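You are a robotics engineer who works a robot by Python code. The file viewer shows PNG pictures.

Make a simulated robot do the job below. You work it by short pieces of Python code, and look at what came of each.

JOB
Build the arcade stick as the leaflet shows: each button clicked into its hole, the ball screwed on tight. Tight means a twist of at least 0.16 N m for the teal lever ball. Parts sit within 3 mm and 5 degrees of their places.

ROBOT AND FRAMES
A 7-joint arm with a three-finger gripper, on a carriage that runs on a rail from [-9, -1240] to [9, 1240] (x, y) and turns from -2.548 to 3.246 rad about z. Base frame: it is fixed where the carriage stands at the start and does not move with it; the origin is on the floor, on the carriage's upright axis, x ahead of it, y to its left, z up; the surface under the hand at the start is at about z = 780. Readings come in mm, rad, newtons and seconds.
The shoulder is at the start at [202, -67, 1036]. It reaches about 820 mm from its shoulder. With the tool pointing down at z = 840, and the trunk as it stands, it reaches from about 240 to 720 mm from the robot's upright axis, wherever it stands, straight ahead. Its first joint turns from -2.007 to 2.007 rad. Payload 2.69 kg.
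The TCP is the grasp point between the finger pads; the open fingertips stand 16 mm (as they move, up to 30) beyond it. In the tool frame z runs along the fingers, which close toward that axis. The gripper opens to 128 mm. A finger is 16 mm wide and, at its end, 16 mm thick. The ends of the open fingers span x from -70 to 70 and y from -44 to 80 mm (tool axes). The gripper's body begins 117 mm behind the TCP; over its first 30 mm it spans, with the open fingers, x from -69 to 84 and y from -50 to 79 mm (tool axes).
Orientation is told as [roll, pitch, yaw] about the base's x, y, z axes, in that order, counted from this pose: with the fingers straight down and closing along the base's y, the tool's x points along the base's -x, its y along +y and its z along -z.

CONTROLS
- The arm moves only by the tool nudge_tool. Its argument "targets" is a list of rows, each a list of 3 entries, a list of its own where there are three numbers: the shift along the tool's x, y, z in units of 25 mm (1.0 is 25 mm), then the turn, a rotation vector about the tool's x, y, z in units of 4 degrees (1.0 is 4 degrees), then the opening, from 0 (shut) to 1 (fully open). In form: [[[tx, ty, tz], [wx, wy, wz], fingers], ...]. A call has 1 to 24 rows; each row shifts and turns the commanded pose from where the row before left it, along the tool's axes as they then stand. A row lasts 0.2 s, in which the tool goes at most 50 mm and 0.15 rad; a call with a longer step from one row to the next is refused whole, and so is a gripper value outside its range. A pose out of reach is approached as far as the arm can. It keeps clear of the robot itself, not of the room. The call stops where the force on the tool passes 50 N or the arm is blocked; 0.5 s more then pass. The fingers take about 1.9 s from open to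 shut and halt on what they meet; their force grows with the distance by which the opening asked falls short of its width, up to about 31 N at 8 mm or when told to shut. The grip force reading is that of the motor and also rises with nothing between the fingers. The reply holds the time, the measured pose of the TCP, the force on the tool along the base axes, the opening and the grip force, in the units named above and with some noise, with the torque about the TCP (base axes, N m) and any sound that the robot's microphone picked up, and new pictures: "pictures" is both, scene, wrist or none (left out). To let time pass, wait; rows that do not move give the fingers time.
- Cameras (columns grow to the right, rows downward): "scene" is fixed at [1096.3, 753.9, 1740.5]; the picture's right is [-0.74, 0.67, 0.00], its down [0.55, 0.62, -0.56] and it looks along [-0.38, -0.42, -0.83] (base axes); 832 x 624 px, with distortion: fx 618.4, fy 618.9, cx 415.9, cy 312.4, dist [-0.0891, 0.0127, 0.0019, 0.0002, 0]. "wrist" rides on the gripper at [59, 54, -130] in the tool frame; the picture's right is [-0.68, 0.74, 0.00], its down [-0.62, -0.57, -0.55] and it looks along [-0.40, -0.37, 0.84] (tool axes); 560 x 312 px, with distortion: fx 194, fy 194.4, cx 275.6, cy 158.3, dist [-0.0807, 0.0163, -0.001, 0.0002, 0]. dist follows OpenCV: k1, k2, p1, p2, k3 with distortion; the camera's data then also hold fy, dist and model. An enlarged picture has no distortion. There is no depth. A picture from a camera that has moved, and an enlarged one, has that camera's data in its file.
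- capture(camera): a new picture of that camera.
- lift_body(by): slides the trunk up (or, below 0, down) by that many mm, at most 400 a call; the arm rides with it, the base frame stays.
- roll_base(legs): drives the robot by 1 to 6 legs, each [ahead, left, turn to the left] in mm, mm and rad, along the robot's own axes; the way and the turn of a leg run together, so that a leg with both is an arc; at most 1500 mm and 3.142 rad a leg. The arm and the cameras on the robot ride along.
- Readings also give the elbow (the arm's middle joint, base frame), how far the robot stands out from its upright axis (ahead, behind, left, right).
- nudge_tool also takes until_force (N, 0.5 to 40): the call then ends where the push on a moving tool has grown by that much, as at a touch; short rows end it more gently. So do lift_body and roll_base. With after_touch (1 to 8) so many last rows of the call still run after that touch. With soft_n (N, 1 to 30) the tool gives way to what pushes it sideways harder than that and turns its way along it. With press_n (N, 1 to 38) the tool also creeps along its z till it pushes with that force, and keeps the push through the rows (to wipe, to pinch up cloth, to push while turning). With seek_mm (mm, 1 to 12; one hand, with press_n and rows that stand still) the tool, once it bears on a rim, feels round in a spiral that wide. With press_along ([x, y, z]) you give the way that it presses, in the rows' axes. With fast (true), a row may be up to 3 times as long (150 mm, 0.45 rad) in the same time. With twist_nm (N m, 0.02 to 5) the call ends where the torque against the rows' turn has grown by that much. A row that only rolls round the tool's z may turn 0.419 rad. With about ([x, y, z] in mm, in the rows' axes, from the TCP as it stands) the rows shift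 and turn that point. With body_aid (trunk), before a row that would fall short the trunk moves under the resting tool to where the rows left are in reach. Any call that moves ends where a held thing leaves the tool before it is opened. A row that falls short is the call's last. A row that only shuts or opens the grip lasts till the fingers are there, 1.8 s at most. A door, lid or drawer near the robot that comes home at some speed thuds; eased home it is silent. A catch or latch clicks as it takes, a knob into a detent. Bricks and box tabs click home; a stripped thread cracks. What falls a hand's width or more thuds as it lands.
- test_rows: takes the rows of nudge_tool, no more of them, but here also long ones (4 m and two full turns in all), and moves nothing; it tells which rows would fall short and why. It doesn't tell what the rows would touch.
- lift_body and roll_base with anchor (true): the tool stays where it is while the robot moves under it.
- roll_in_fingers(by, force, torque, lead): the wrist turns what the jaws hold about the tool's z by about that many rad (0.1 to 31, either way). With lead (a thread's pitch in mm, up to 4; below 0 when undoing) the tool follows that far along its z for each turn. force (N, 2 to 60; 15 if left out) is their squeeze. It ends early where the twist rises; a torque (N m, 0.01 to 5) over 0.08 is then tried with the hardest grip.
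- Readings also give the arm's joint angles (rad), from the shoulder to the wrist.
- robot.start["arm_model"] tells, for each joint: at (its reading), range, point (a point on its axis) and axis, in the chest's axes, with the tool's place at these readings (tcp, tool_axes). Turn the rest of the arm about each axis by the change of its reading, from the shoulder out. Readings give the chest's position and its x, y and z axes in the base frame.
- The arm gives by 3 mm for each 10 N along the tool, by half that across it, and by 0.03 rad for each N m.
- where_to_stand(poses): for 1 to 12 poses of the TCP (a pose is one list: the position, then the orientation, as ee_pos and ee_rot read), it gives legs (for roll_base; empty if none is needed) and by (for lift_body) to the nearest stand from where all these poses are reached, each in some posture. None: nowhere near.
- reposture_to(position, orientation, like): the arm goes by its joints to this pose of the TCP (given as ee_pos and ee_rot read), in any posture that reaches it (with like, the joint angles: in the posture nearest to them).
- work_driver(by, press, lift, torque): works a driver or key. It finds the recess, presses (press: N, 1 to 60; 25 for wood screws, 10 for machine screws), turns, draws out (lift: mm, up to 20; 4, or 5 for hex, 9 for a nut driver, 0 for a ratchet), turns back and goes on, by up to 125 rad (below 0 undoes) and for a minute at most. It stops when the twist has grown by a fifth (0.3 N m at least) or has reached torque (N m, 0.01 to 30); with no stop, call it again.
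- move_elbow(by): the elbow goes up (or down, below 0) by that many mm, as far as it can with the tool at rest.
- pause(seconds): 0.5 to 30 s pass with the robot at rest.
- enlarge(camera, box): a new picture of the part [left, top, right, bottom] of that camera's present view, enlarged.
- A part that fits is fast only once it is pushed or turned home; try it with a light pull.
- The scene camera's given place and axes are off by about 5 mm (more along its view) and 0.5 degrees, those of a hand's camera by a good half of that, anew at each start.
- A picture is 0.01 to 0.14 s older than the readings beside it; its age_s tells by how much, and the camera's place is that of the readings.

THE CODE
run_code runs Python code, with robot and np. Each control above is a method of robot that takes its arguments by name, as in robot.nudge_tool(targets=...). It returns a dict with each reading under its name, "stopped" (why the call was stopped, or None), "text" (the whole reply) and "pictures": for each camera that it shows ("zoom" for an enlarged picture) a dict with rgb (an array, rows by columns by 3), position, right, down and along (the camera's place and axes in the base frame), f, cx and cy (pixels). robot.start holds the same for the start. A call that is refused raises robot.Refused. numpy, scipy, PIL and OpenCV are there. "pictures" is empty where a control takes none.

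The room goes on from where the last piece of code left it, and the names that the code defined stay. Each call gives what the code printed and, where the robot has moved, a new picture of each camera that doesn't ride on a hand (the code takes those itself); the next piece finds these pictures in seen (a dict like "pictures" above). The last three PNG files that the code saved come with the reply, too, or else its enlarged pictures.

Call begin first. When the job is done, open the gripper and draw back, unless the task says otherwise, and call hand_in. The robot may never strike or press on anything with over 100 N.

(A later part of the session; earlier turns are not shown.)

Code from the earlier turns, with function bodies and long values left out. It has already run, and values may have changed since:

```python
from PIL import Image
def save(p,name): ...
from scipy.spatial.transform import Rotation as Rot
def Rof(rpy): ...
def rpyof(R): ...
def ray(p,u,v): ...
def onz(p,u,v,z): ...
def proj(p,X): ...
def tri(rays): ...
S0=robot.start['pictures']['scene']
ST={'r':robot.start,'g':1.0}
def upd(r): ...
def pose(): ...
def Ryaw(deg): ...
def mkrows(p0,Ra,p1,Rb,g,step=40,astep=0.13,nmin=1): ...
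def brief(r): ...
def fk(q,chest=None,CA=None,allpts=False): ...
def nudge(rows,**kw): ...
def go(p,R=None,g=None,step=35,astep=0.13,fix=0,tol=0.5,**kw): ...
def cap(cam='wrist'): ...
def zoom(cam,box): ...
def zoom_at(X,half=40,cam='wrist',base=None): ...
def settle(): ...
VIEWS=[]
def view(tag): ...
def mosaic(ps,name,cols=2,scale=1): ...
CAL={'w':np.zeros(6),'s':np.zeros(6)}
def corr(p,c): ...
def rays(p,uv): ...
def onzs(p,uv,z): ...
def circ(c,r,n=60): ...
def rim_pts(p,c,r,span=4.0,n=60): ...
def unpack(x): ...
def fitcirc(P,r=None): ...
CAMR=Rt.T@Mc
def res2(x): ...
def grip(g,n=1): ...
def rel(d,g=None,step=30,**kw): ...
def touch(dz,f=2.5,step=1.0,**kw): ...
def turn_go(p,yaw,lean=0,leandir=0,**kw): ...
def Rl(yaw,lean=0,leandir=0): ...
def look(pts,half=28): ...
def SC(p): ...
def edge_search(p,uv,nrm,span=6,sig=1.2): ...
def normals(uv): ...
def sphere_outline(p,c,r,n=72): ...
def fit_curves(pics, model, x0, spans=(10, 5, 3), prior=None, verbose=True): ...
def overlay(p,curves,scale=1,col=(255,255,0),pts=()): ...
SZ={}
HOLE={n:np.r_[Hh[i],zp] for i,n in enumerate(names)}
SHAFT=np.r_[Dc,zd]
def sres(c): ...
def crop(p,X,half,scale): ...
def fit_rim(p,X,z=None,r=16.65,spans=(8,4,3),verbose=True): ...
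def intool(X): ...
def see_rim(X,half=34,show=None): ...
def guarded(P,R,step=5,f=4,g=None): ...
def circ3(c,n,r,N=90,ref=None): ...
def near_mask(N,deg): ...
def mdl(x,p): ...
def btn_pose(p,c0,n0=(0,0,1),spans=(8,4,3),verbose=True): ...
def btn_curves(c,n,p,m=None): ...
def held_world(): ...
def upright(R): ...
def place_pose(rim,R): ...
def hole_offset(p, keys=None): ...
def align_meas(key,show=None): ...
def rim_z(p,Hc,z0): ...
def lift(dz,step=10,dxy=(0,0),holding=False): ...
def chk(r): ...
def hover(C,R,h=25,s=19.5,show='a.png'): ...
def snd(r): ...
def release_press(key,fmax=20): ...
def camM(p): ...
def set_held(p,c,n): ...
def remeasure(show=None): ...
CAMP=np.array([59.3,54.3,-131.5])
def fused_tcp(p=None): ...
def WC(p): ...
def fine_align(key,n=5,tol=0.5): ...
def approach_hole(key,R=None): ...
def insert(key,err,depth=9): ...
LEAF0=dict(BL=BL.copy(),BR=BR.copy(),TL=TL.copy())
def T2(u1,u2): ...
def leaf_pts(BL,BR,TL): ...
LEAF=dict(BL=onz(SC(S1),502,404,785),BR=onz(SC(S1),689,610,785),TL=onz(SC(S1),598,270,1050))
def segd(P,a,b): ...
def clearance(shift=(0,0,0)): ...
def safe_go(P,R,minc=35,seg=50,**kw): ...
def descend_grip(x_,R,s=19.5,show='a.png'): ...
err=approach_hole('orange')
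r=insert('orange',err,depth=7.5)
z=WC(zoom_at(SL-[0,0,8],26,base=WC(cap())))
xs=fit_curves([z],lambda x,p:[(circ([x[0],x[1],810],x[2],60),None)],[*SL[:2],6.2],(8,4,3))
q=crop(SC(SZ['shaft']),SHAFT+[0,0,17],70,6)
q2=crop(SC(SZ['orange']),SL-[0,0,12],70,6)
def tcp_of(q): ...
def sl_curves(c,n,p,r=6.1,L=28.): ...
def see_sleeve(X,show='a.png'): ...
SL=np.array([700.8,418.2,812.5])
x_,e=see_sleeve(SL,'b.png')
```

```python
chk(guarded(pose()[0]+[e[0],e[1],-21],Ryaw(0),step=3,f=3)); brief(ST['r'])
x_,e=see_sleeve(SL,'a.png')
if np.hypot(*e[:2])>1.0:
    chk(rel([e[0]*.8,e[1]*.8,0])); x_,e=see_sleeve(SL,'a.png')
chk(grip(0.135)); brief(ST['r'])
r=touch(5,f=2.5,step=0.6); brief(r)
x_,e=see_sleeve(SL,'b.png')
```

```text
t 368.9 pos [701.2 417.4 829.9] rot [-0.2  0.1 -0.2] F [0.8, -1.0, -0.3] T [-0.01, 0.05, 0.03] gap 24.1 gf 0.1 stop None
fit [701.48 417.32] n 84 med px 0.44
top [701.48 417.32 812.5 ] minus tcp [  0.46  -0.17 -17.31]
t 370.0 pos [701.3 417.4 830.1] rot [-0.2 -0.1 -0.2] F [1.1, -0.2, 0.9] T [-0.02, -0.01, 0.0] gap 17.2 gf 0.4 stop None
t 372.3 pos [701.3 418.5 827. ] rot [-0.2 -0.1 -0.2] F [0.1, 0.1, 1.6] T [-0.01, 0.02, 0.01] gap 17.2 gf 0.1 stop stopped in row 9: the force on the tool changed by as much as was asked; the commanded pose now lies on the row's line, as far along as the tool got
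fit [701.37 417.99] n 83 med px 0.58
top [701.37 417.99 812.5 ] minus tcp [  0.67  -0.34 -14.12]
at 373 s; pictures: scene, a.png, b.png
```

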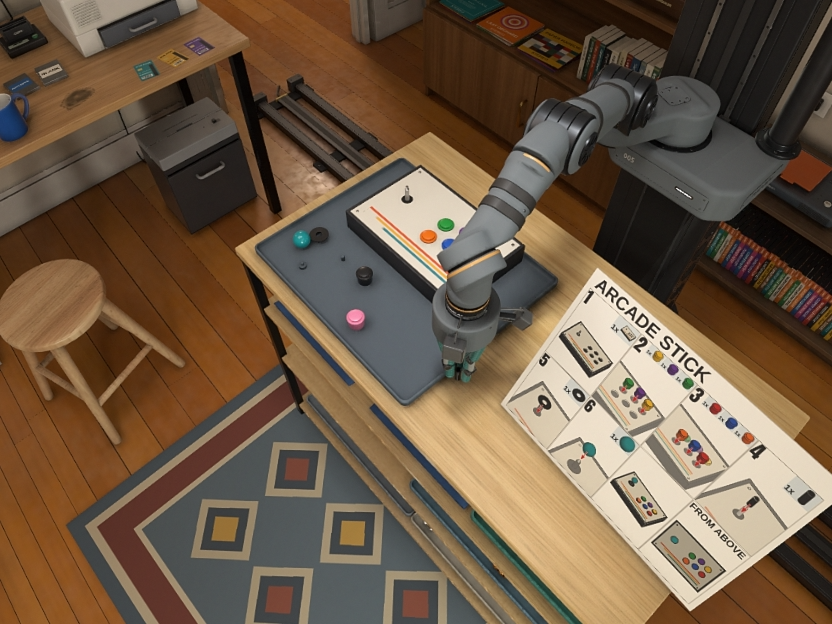

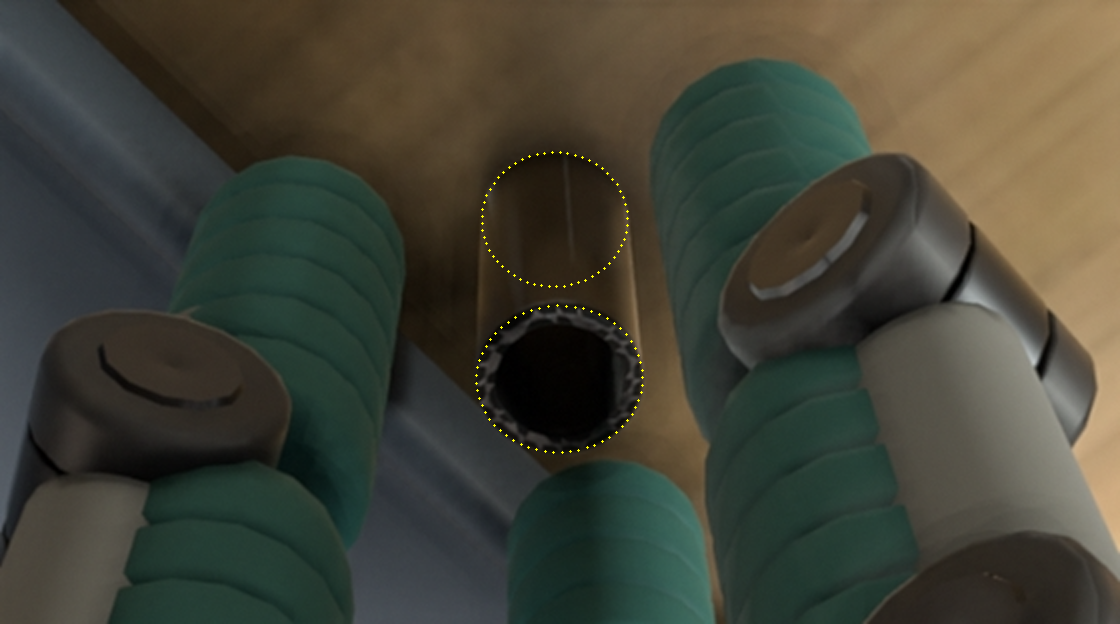

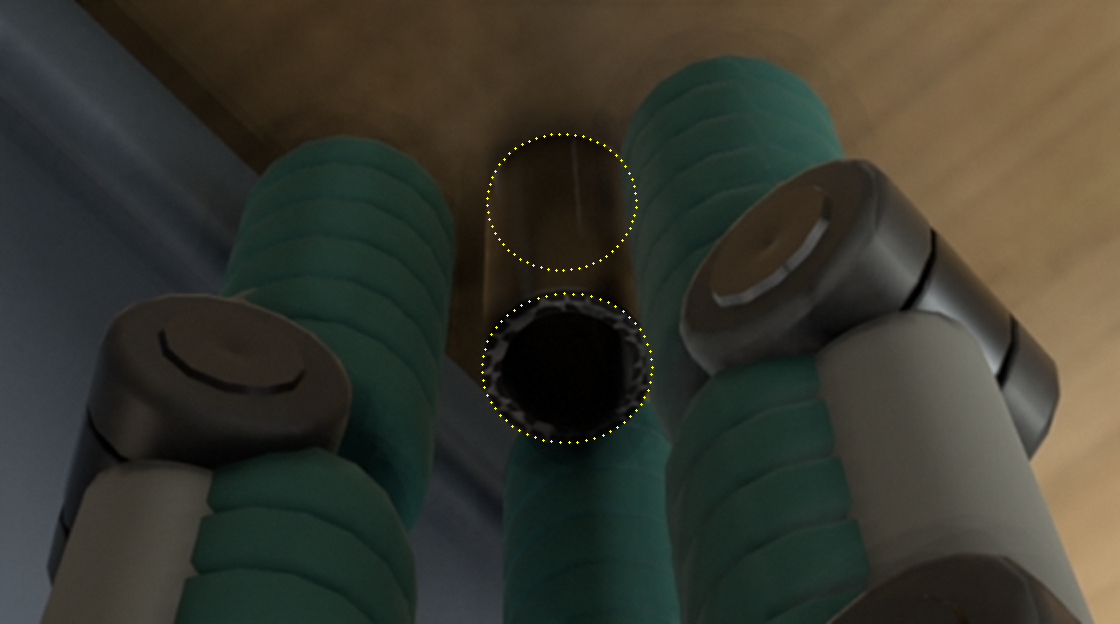

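```python
chk(grip(0.06)); brief(settle())
x_,e=see_sleeve(SL,'a.png'); SLH=dict(top=x_-tcp_of(WC(cap()))[0])
lift(8,step=2,holding=True); lift(40,step=10,holding=True); brief(ST['r'])
safe_go([670,340,925],Ryaw(0),seg=60); chk(go([600,150,935],Ryaw(0)))
settle(); w=WC(cap()); p,Rr=tcp_of(w); c=p+Rr@[0,0,14.3]
z=WC(zoom_at(c-[0,0,12],26,base=w)); s=SC(zoom_at(c,52,'scene',base=S0))
Image.fromarray(overlay(z,[a for a,m in sl_curves(c,-Rr[:,2],z)],2)).save('b.png')
Image.fromarray(overlay(crop(s,c-[0,0,12],90,4),[a for a,m in sl_curves(c,-Rr[:,2],s)],1)).save('c.png'); brief(ST['r'])
```

```text
t 374.4 pos [701.1 418.5 827. ] rot [ 0.3 -0.3 -0.1] F [-0.7, 0.5, 0.3] T [-0.03, 0.02, 0.0] gap 11.6 gf 12.1 stop None
fit [700.1  418.57] n 69 med px 0.97
top [700.1  418.57 812.5 ] minus tcp [ -0.33   0.11 -14.51]
t 377.2 pos [701.  418.2 875. ] rot [ 0.2 -0.1 -0.2] F [0.9, 0.4, -0.9] T [0.02, 0.02, 0.0] gap 11.6 gf 12.2 stop None
[669.2 339.3 925.7] {'upper': 235, 'fore': 204, 'wrist': 162, 'body': 137, 'cam': 116, 'fing': 150}
t 381.0 pos [601.5 151.1 933.1] rot [-0.6  0.3  0.5] F [-0.8, 0.1, -1.1] T [0.01, 0.0, 0.02] gap 11.6 gf 12.1 stop None
at 381 s; pictures: scene, a.png, b.png, c.png
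```

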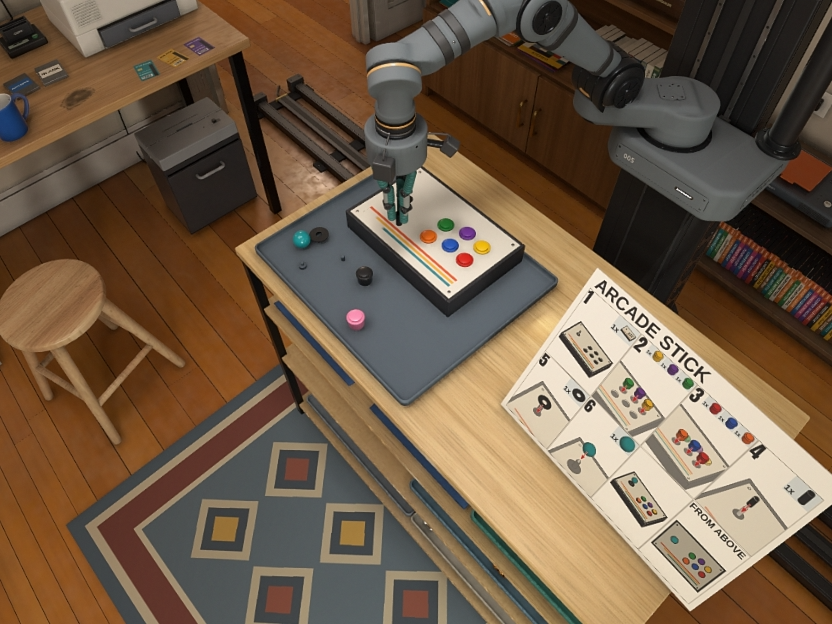

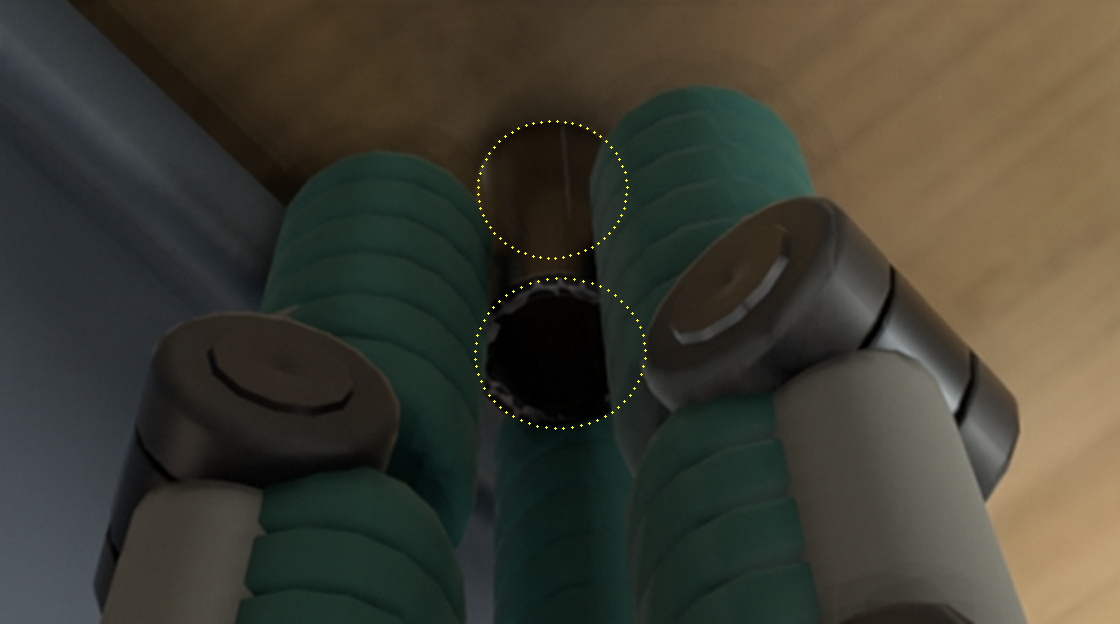

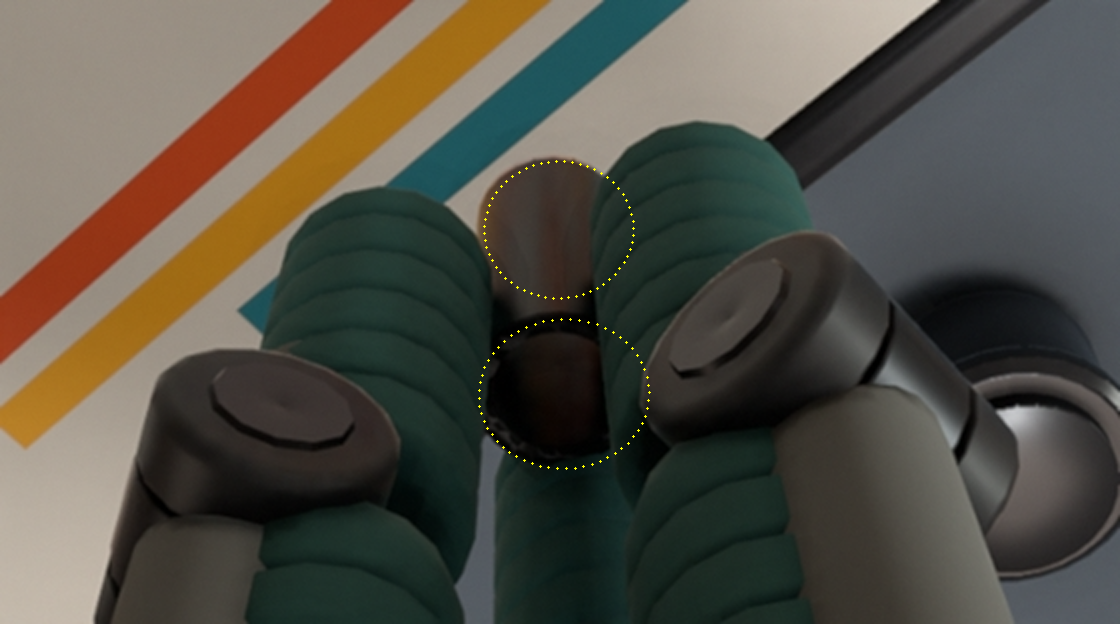

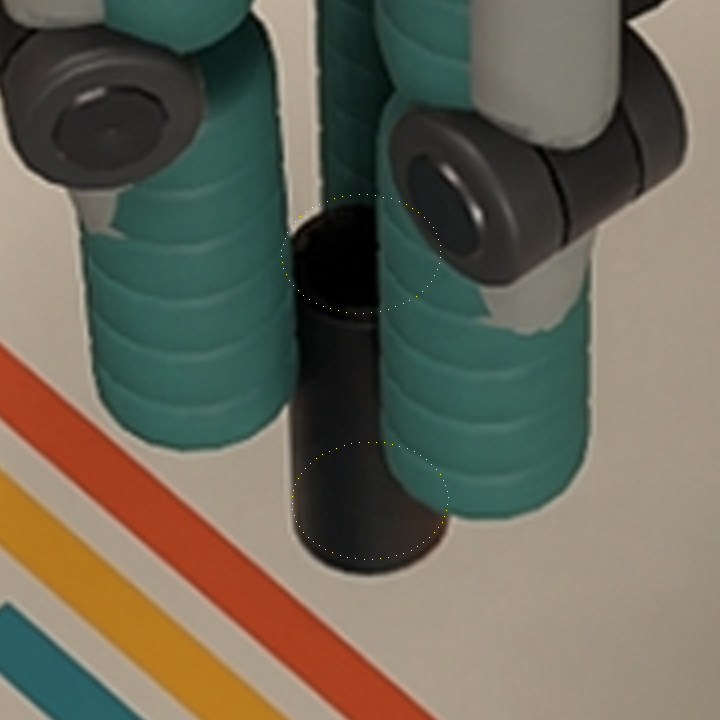

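```python
TIP=np.array([518.0,77.15,878.9])
def shaft_curves(xy,p):
    c=np.r_[xy,842.2]; ref=np.array(p['position'])-c
    return [(circ3(c,[0,0,1],11.92,90,ref),near_mask(90,120))]
def see_shaft(foot_tool,extra=None,show='a.png',half=26,curves=shaft_curves):
    settle(); w=WC(cap()); z=WC(zoom_at(TIP-[0,0,12],half,base=w))
    xy=fit_curves([z],lambda x,p:curves(x,p),TIP[:2],(10,5,3))
    p,Rr=tcp_of(z); foot=p+Rr@np.array(foot_tool); e=foot-np.r_[xy,TIP[2]]
    print('shaft',xy,'foot - tip',e,'tilt',np.degrees(Rr[:2,2]))
    cs=[a for a,m in curves(xy,z)]+[circ(np.r_[xy,TIP[2]-0.5],2.8,24)]+(extra(p,Rr,z) if extra else [])
    Image.fromarray(overlay(z,cs,2)).save(show); return e
w=WC(cap()); p,Rr=tcp_of(w); c=p+Rr@[0,0,42.8]; z=WC(zoom_at(c,26,base=w))
xx=fit_curves([z],lambda x,q:[(circ3(c+Rr@[x[0],x[1],0],-Rr[:,2],6.1,60,q['position']-c),near_mask(60,75)&(np.arange(60)>=0))],[0,0],(6,3)); FT=np.r_[xx,42.8]
ex=lambda p,Rr,z:[circ3(p+Rr@FT,Rr[:,2],6.1,40)]
chk(go([530,90,945],Ryaw(0))); chk(go(TIP+[0,0,42.8+18],Ryaw(0),step=6))
e=see_shaft(FT,ex,'a.png')
chk(guarded(pose()[0]+[-e[0],-e[1],-(e[2]-4)],Ryaw(0),step=3,f=3))
e=see_shaft(FT,ex,'b.png')
s=SC(zoom_at(TIP,52,'scene',base=S0)); save(crop(s,TIP,90,4),'c.png')
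```

```text
fit [ 0.44 -0.44] n 22 med px 0.13
fit [518.26  76.88] n 61 med px 0.01
shaft [518.26  76.88] foot - tip [-1.33 -2.41 18.57] tilt [-0.28 -0.1 ]
fit [518.23  77.15] n 61 med px 0.24
shaft [518.23  77.15] foot - tip [-0.04 -0.01  3.78] tilt [-0.05  0.22]
at 386 s; pictures: scene, a.png, b.png, c.png
```

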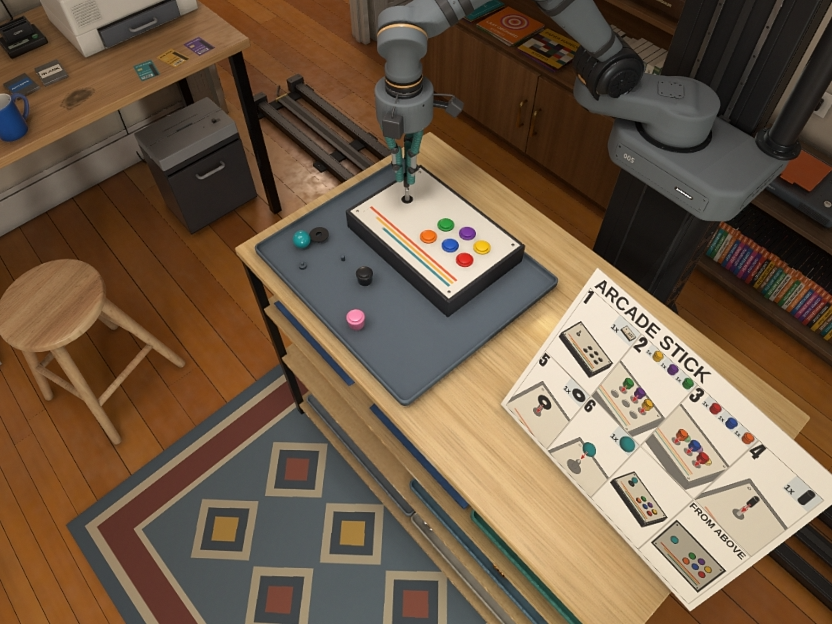

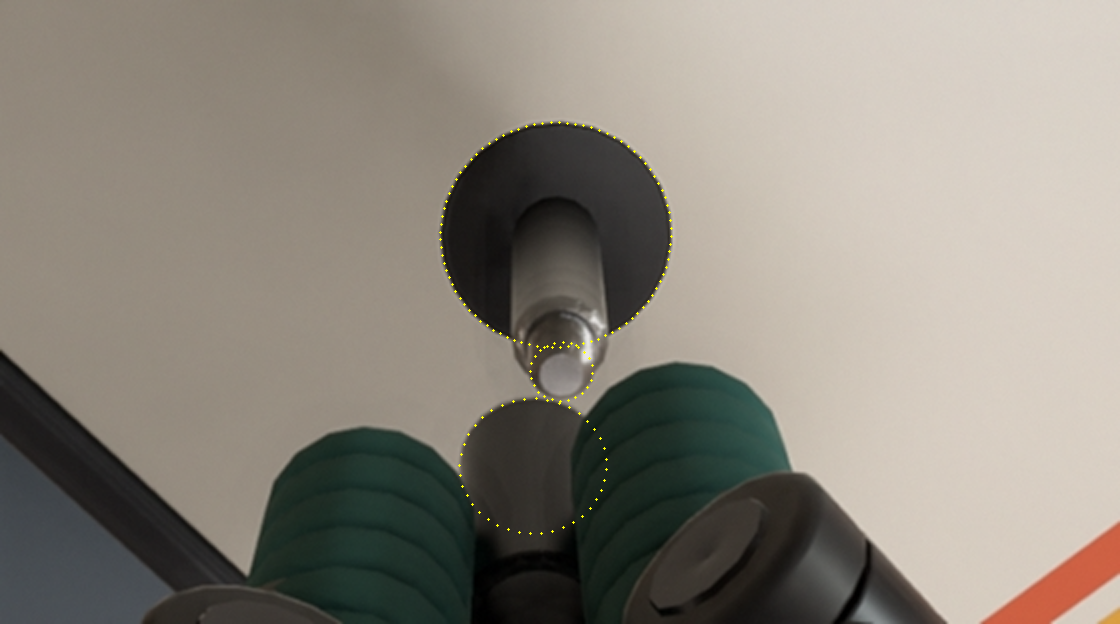

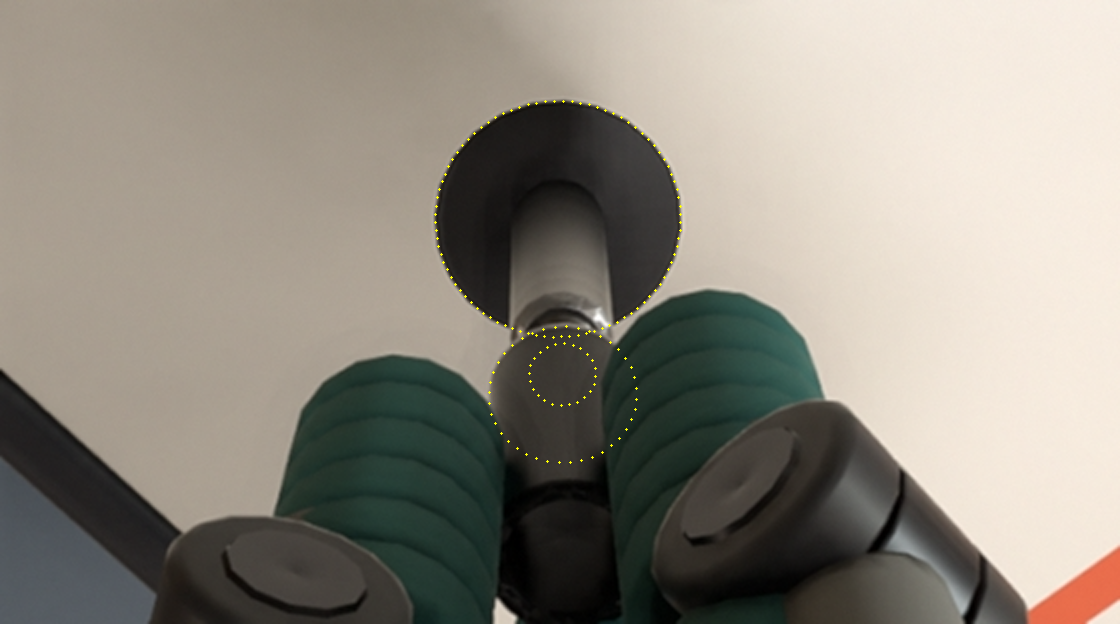

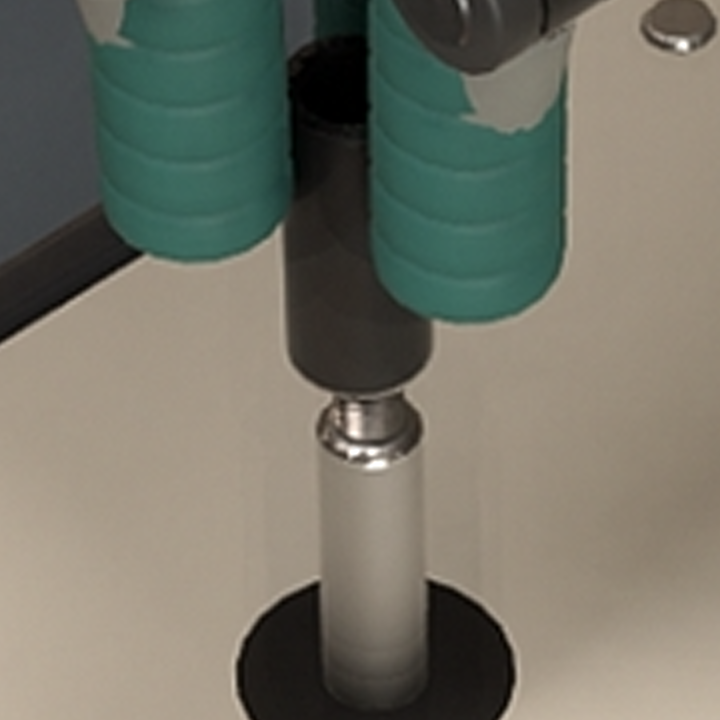

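```python
chk(rel([-0.2,0.2,-2])); z_start=pose()[0][2]
r=touch(42,f=4,step=1.0); brief(r); snd(r); print('travelled',z_start-pose()[0][2])
settle(); z=WC(zoom_at(TIP-[0,0,20],26,base=WC(cap()))); Image.fromarray(overlay(z,[],2)).save('a.png')
s=SC(zoom_at(TIP,52,'scene',base=S0)); save(crop(s,TIP-[0,0,15],90,4),'c.png')
```

```text
t 394.9 pos [518.6  77.3 886.2] rot [0.3 0.1 0.1] F [0.2, -0.4, 1.6] T [-0.04, -0.03, -0.01] gap 11.6 gf 12.4 stop stopped in row 15: the force on the tool changed by as much as was asked; the commanded pose now lies on the row's line, as far along as the tool got
travelled 35.5
at 395 s; pictures: scene, a.png, c.png
```

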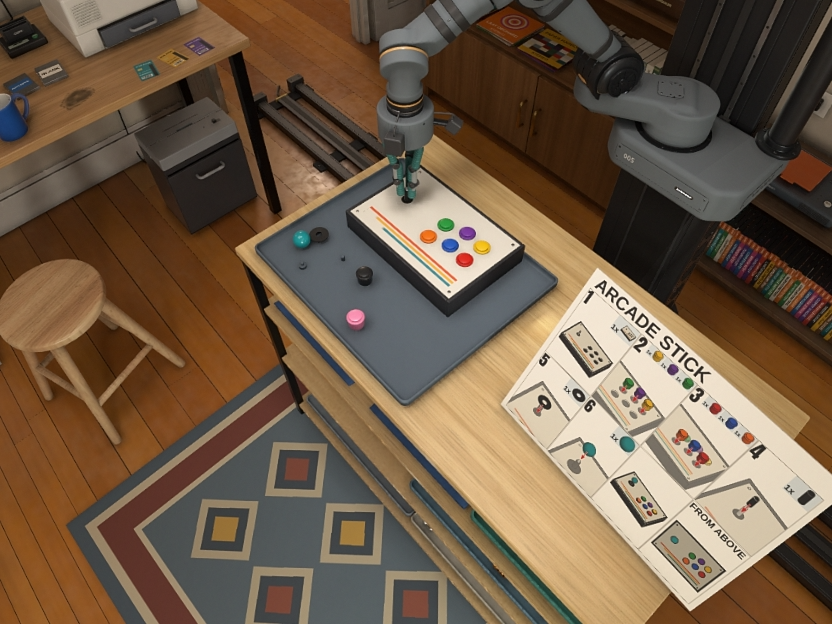

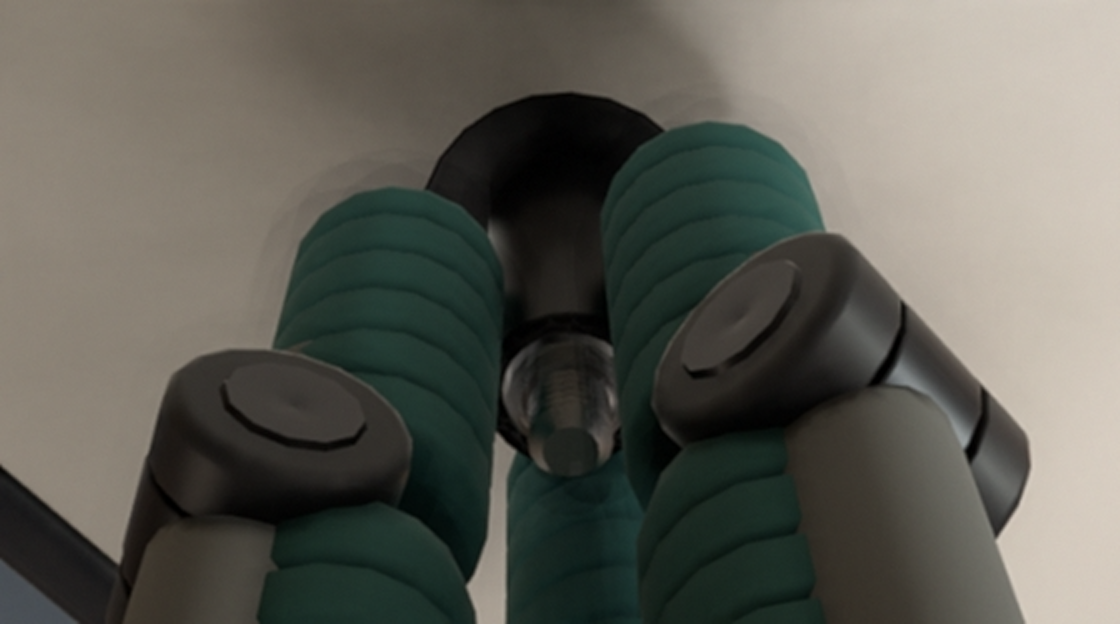

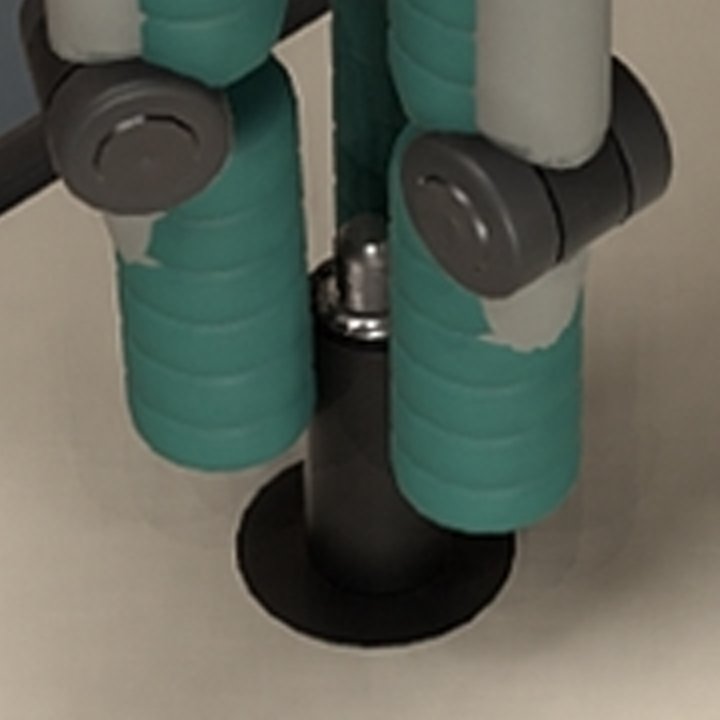

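```python
r=touch(3,f=7,step=0.4); brief(r); snd(r)
rel([0,0,1.0]); r=grip(0.22); brief(r); snd(r)
lift(60); brief(ST['r'])
chk(go([520,200,965]))
s=SC(zoom_at(TIP,52,'scene',base=S0)); save(crop(s,TIP-[0,0,18],70,6),'c.png')
```

```text
t 397.6 pos [519.1  76.8 886.2] rot [0.3 0.1 0.1] F [-0.3, 0.9, 0.4] T [-0.01, 0.02, 0.01] gap 11.6 gf 12.9 stop stopped in row 8: the force on the tool changed by as much as was asked; the commanded pose now lies on the row's line, as far along as the tool got
t 398.6 pos [519.   76.9 886.7] rot [0.3 0.1 0.1] F [-1.1, -0.6, -0.6] T [0.01, 0.01, 0.0] gap 28.2 gf 0.1 stop None
t 400.2 pos [518.7  78.9 946. ] rot [0.3 0.1 0.1] F [0.4, -0.3, -0.7] T [0.03, 0.0, 0.0] gap 28.2 gf 0.0 stop None
at 401 s; pictures: scene, c.png
```

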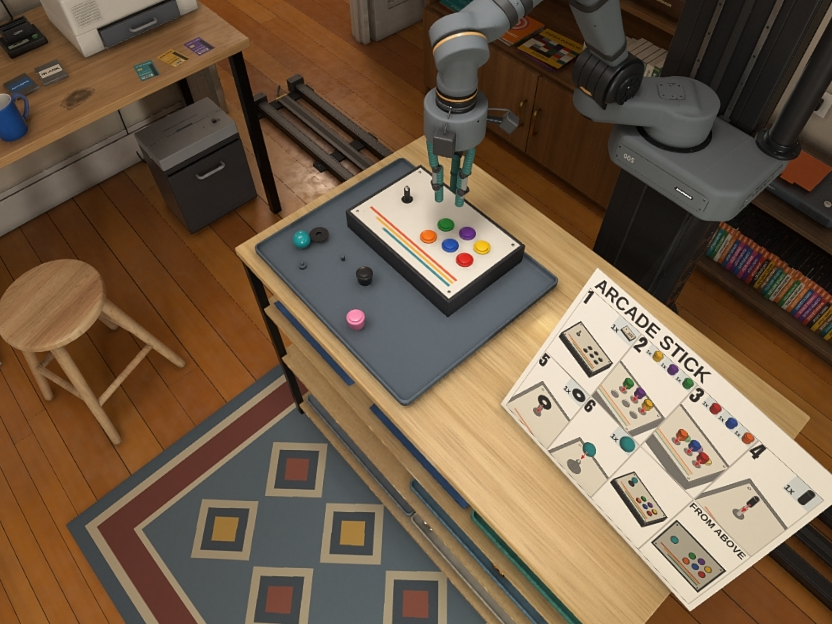

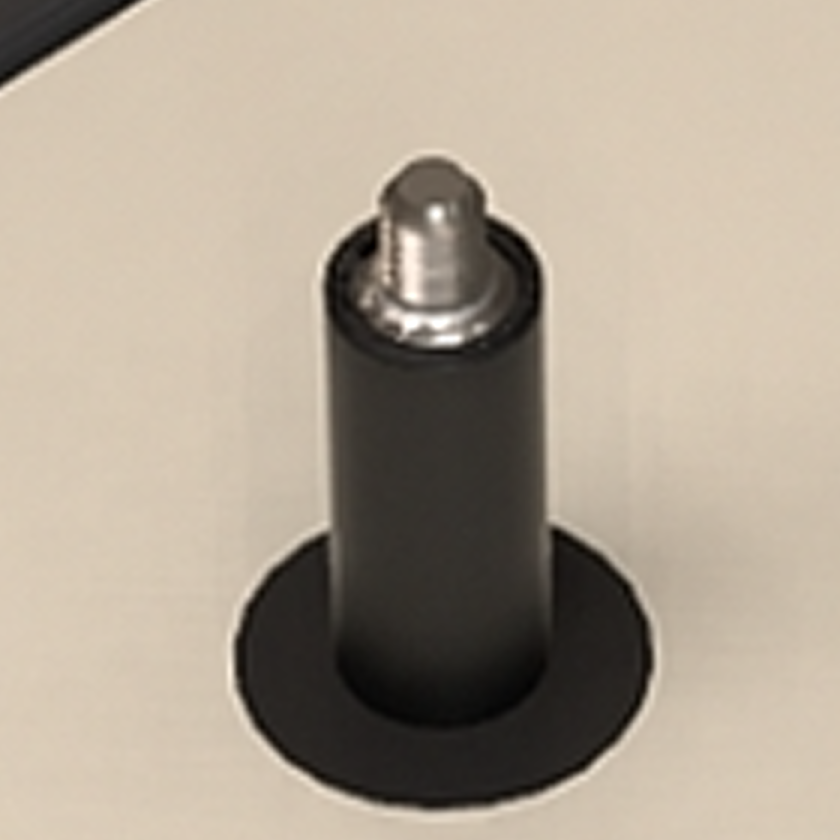

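```python
def gus_pts(y,n=10):
    a=np.array([512,y,787.]);b=np.array([680,y-12,787.]);c=np.array([572,y,987.])
    return np.array([a+(b-a)*u+(c-a)*v for u in np.linspace(0,1,n) for v in np.linspace(0,1,n) if u+v<=1.001])
RL=Rl(0,38,0)
tips=np.array([568,668,822.]); Ph=tips-25*RL[:,2]
path=[([410,250,965],Ryaw(0)),([400,480,950],Ryaw(0)),([400,660,930],Ryaw(0)),([450,668,890],RL),(Ph,RL),(Ph+[0,-125,0],RL)]
p0,Ra=pose(); rows=[]
for P,R in path:
    rows+=mkrows(p0,Ra,P,R,0.03,120,0.3); p0,Ra=np.array(P,float),R
print(len(rows),robot.test_rows(targets=rows)['text']); print(Ph)
chk(grip(0.03))
LP=np.vstack([leaf_pts(**LEAF),gus_pts(604),gus_pts(845)])
safe_go(*path[0],seg=100); print(ST['r']['joint angles'])
```

```text
12 every row is in reach
[552.61 668.   841.7 ]
[409.8 247.5 965.6] {'upper': 410, 'fore': 308, 'wrist': 253, 'body': 228, 'cam': 268, 'fing': 279}
[0.899, -0.918, 0.002, 2.166, -0.309, 1.136, -0.291]
at 404 s; pictures: scene
```

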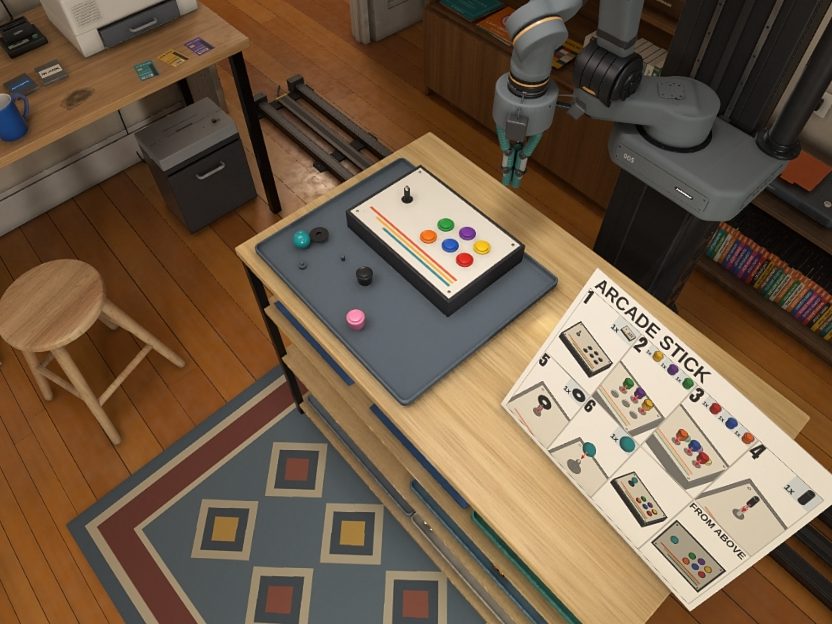

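```python
safe_go(*path[1],seg=50,minc=40); safe_go(*path[2],seg=50,minc=40); print(ST['r']['joint angles'],ST['r']['elbow'])
safe_go(*path[3],seg=22,minc=40); ST['lean']=(38,0); ST['yaw']=0; print(ST['r']['joint angles'],ST['r']['elbow'])
settle(); w=WC(cap())
Image.fromarray(overlay(w,[gus_pts(604),gus_pts(845),tips+np.outer(np.linspace(0,1,12),[0,-40,0])],2)).save('a.png')
```

```text
[401.2 476.5 949.9] {'upper': 336, 'fore': 176, 'wrist': 94, 'body': 69, 'cam': 171, 'fing': 119}
[399.4 660.7 929.4] {'upper': 273, 'fore': 166, 'wrist': 95, 'body': 70, 'cam': 188, 'fing': 125}
[0.049, -1.082, 0.38, 1.799, -0.309, 1.127, 0.731] [290.9, 478.8, 1315.2]
[451.5 666.7 888.8] {'upper': 286, 'fore': 224, 'wrist': 137, 'body': 112, 'cam': 222, 'fing': 68}
[0.213, -1.599, 0.56, 2.009, -1.304, 0.881, 2.028] [250.6, 510.5, 1286.9]
at 414 s; pictures: scene, a.png
```

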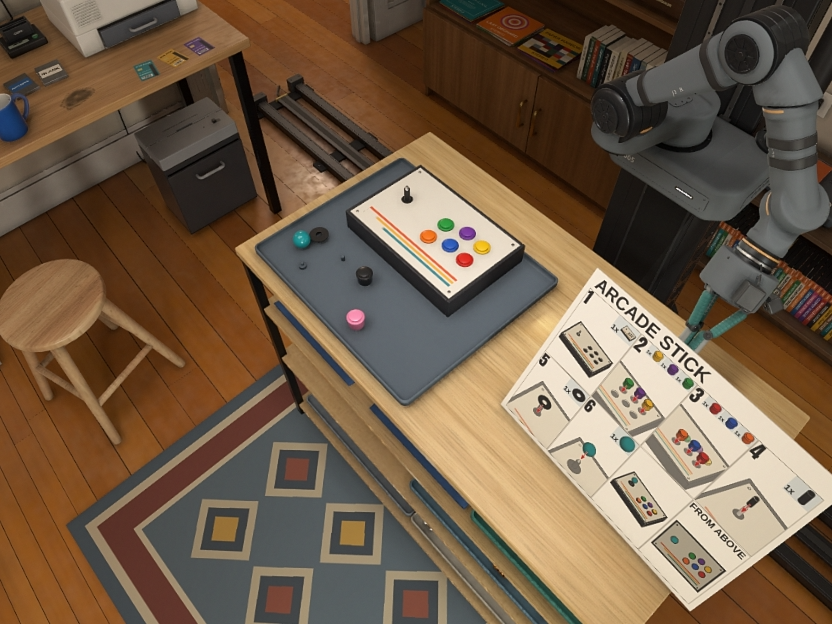

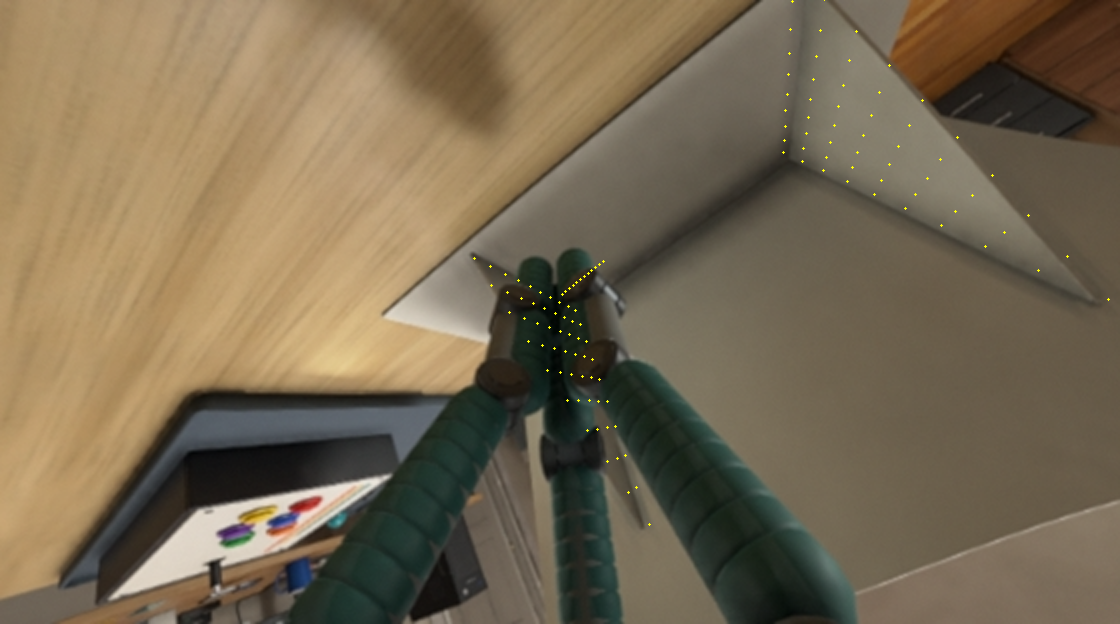

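```python
def leaf_now():
    s=SC(cap('scene')); out=[]
    return s
p0,Ra=pose(); chk(guarded((p0+Ph)/2,RL,step=6,f=3)); print(clearance())
chk(guarded(Ph,RL,step=5,f=3)); print(clearance()); brief(ST['r'])
chk(guarded(Ph+[0,-38,0],RL,step=4,f=6)); brief(ST['r'])
w1=WC(cap())
chk(guarded(Ph+[0,-72,0],RL,step=3,f=6)); brief(ST['r'])
settle(); w=WC(cap()); mosaic([w1,w],'a.png',1,2)
s=SC(cap('scene'))
def leaf_outline(L): return np.vstack([L['BL']+np.outer(np.linspace(0,1,60),L['BR']-L['BL']),L['BL']+np.outer(np.linspace(0,1,40),L['TL']-L['BL']),L['TL']+np.outer(np.linspace(0,1,60),L['BR']-L['BL']),L['BR']+np.outer(np.linspace(0,1,40),L['TL']-L['BL'])])
Image.fromarray(overlay(s,[leaf_outline(LEAF0)],2,(255,0,0))[400:,800:]).save('b.png')
```

```text
{'upper': 264, 'fore': 171, 'wrist': 99, 'body': 74, 'cam': 182, 'fing': 39}
{'upper': 232, 'fore': 118, 'wrist': 58, 'body': 33, 'cam': 138, 'fing': 38}
t 420.0 pos [553.6 668.4 841.8] rot [ -0.5 -38.    0.4] F [-0.8, 0.5, -0.3] T [0.01, 0.0, -0.02] gap 4.1 gf 0.1 stop None
t 422.3 pos [552.5 631.3 842.2] rot [  0.3 -38.2   0.1] F [-0.6, 0.0, -0.1] T [-0.04, 0.0, 0.01] gap 4.1 gf 0.0 stop None
t 425.1 pos [552.7 596.6 841.9] rot [  0.3 -38.2  -0.1] F [-0.2, 1.2, 1.3] T [0.01, 0.01, -0.01] gap 4.1 gf 0.0 stop None
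at 426 s; pictures: scene, a.png, b.png
```

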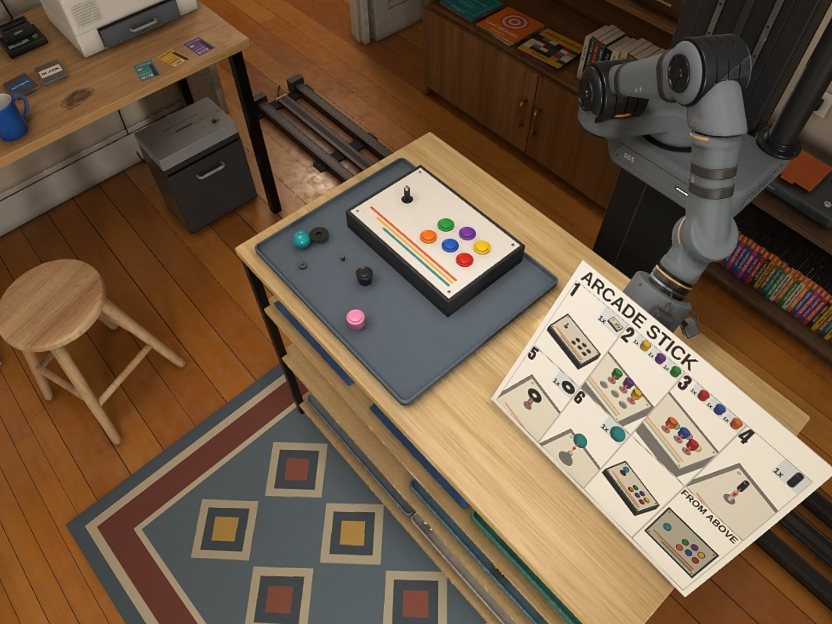

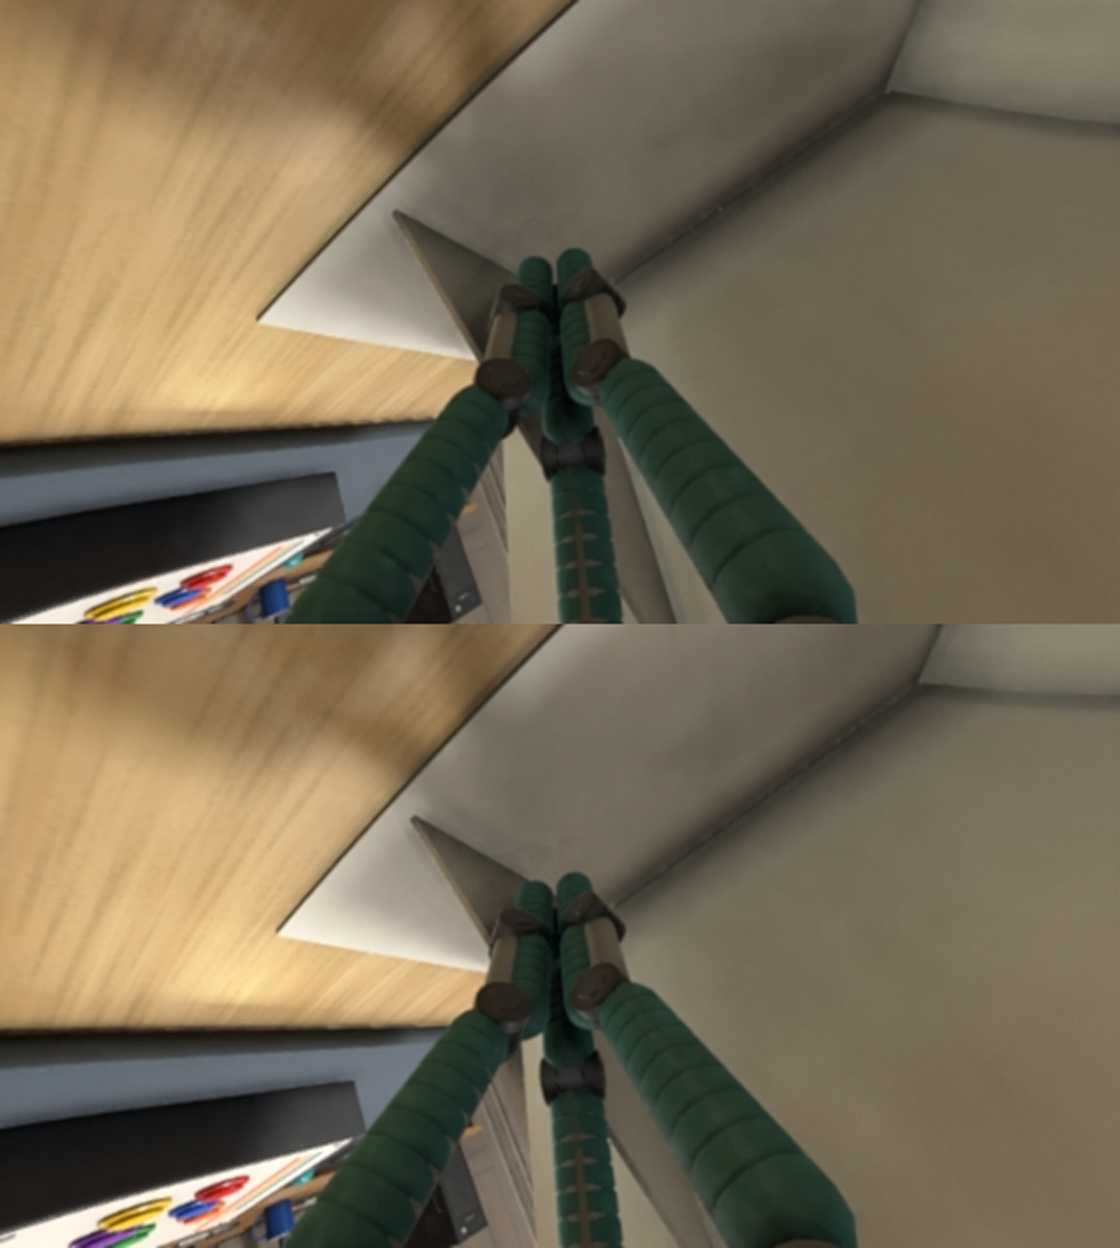

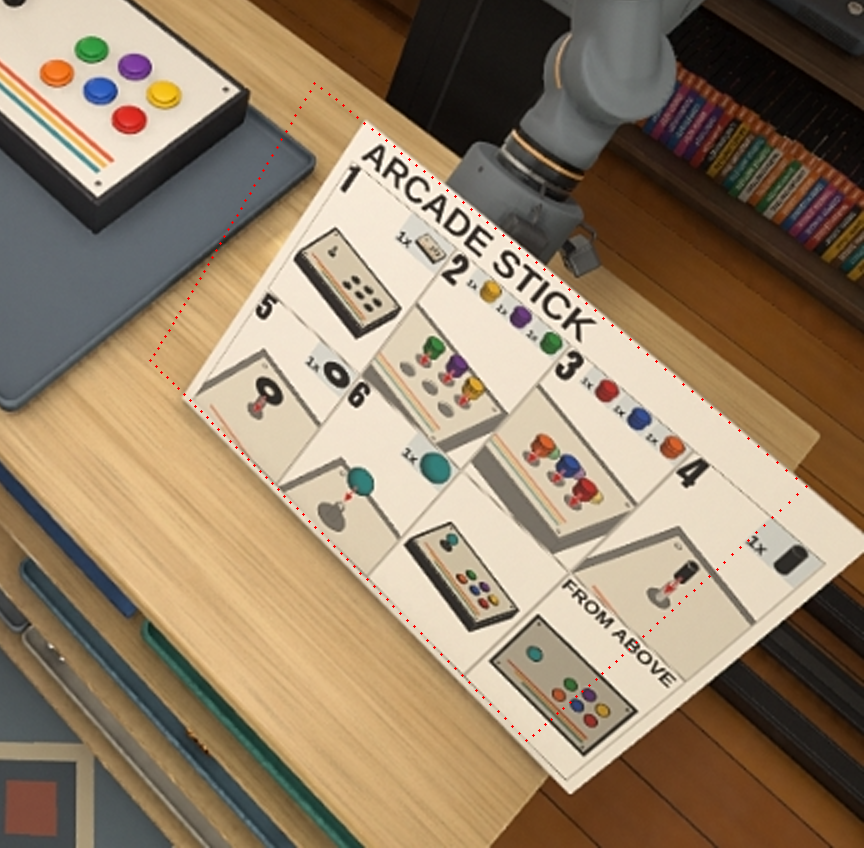

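```python
print(onz(SC(S0),492,399,785),onz(SC(S0),685,596,785),LEAF0)
chk(rel([0,5,0])); p0,_=pose()
chk(guarded(p0+18*RL[:,2]+[12,0,0],RL,step=4,f=3)); brief(ST['r']); p0,_=pose()
chk(guarded(p0+[0,-27,0],RL,step=3,f=6)); brief(ST['r'])
s=SC(cap('scene')); Image.fromarray(overlay(s,[leaf_outline(LEAF0)],2,(255,0,0))[400:,800:]).save('b.png')
```

```text
[687.69 490.61 785.  ] [706.95 909.76 785.  ] {'BL': array([683.36, 444.66, 785.  ]), 'BR': array([700.83, 864.31, 785.  ]), 'TL': array([ 541.76,  447.95, 1049.92])}
t 427.8 pos [574.2 600.3 828.5] rot [ -0.3 -37.8   0.2] F [-0.1, 0.7, 0.3] T [-0.04, 0.01, 0.0] gap 4.6 gf 0.2 stop None
t 430.1 pos [574.5 573.1 827. ] rot [ -0.1 -38.1  -0.3] F [0.0, 0.5, 0.5] T [-0.06, -0.03, 0.0] gap 3.9 gf 0.2 stop None
at 430 s; pictures: scene, b.png
```

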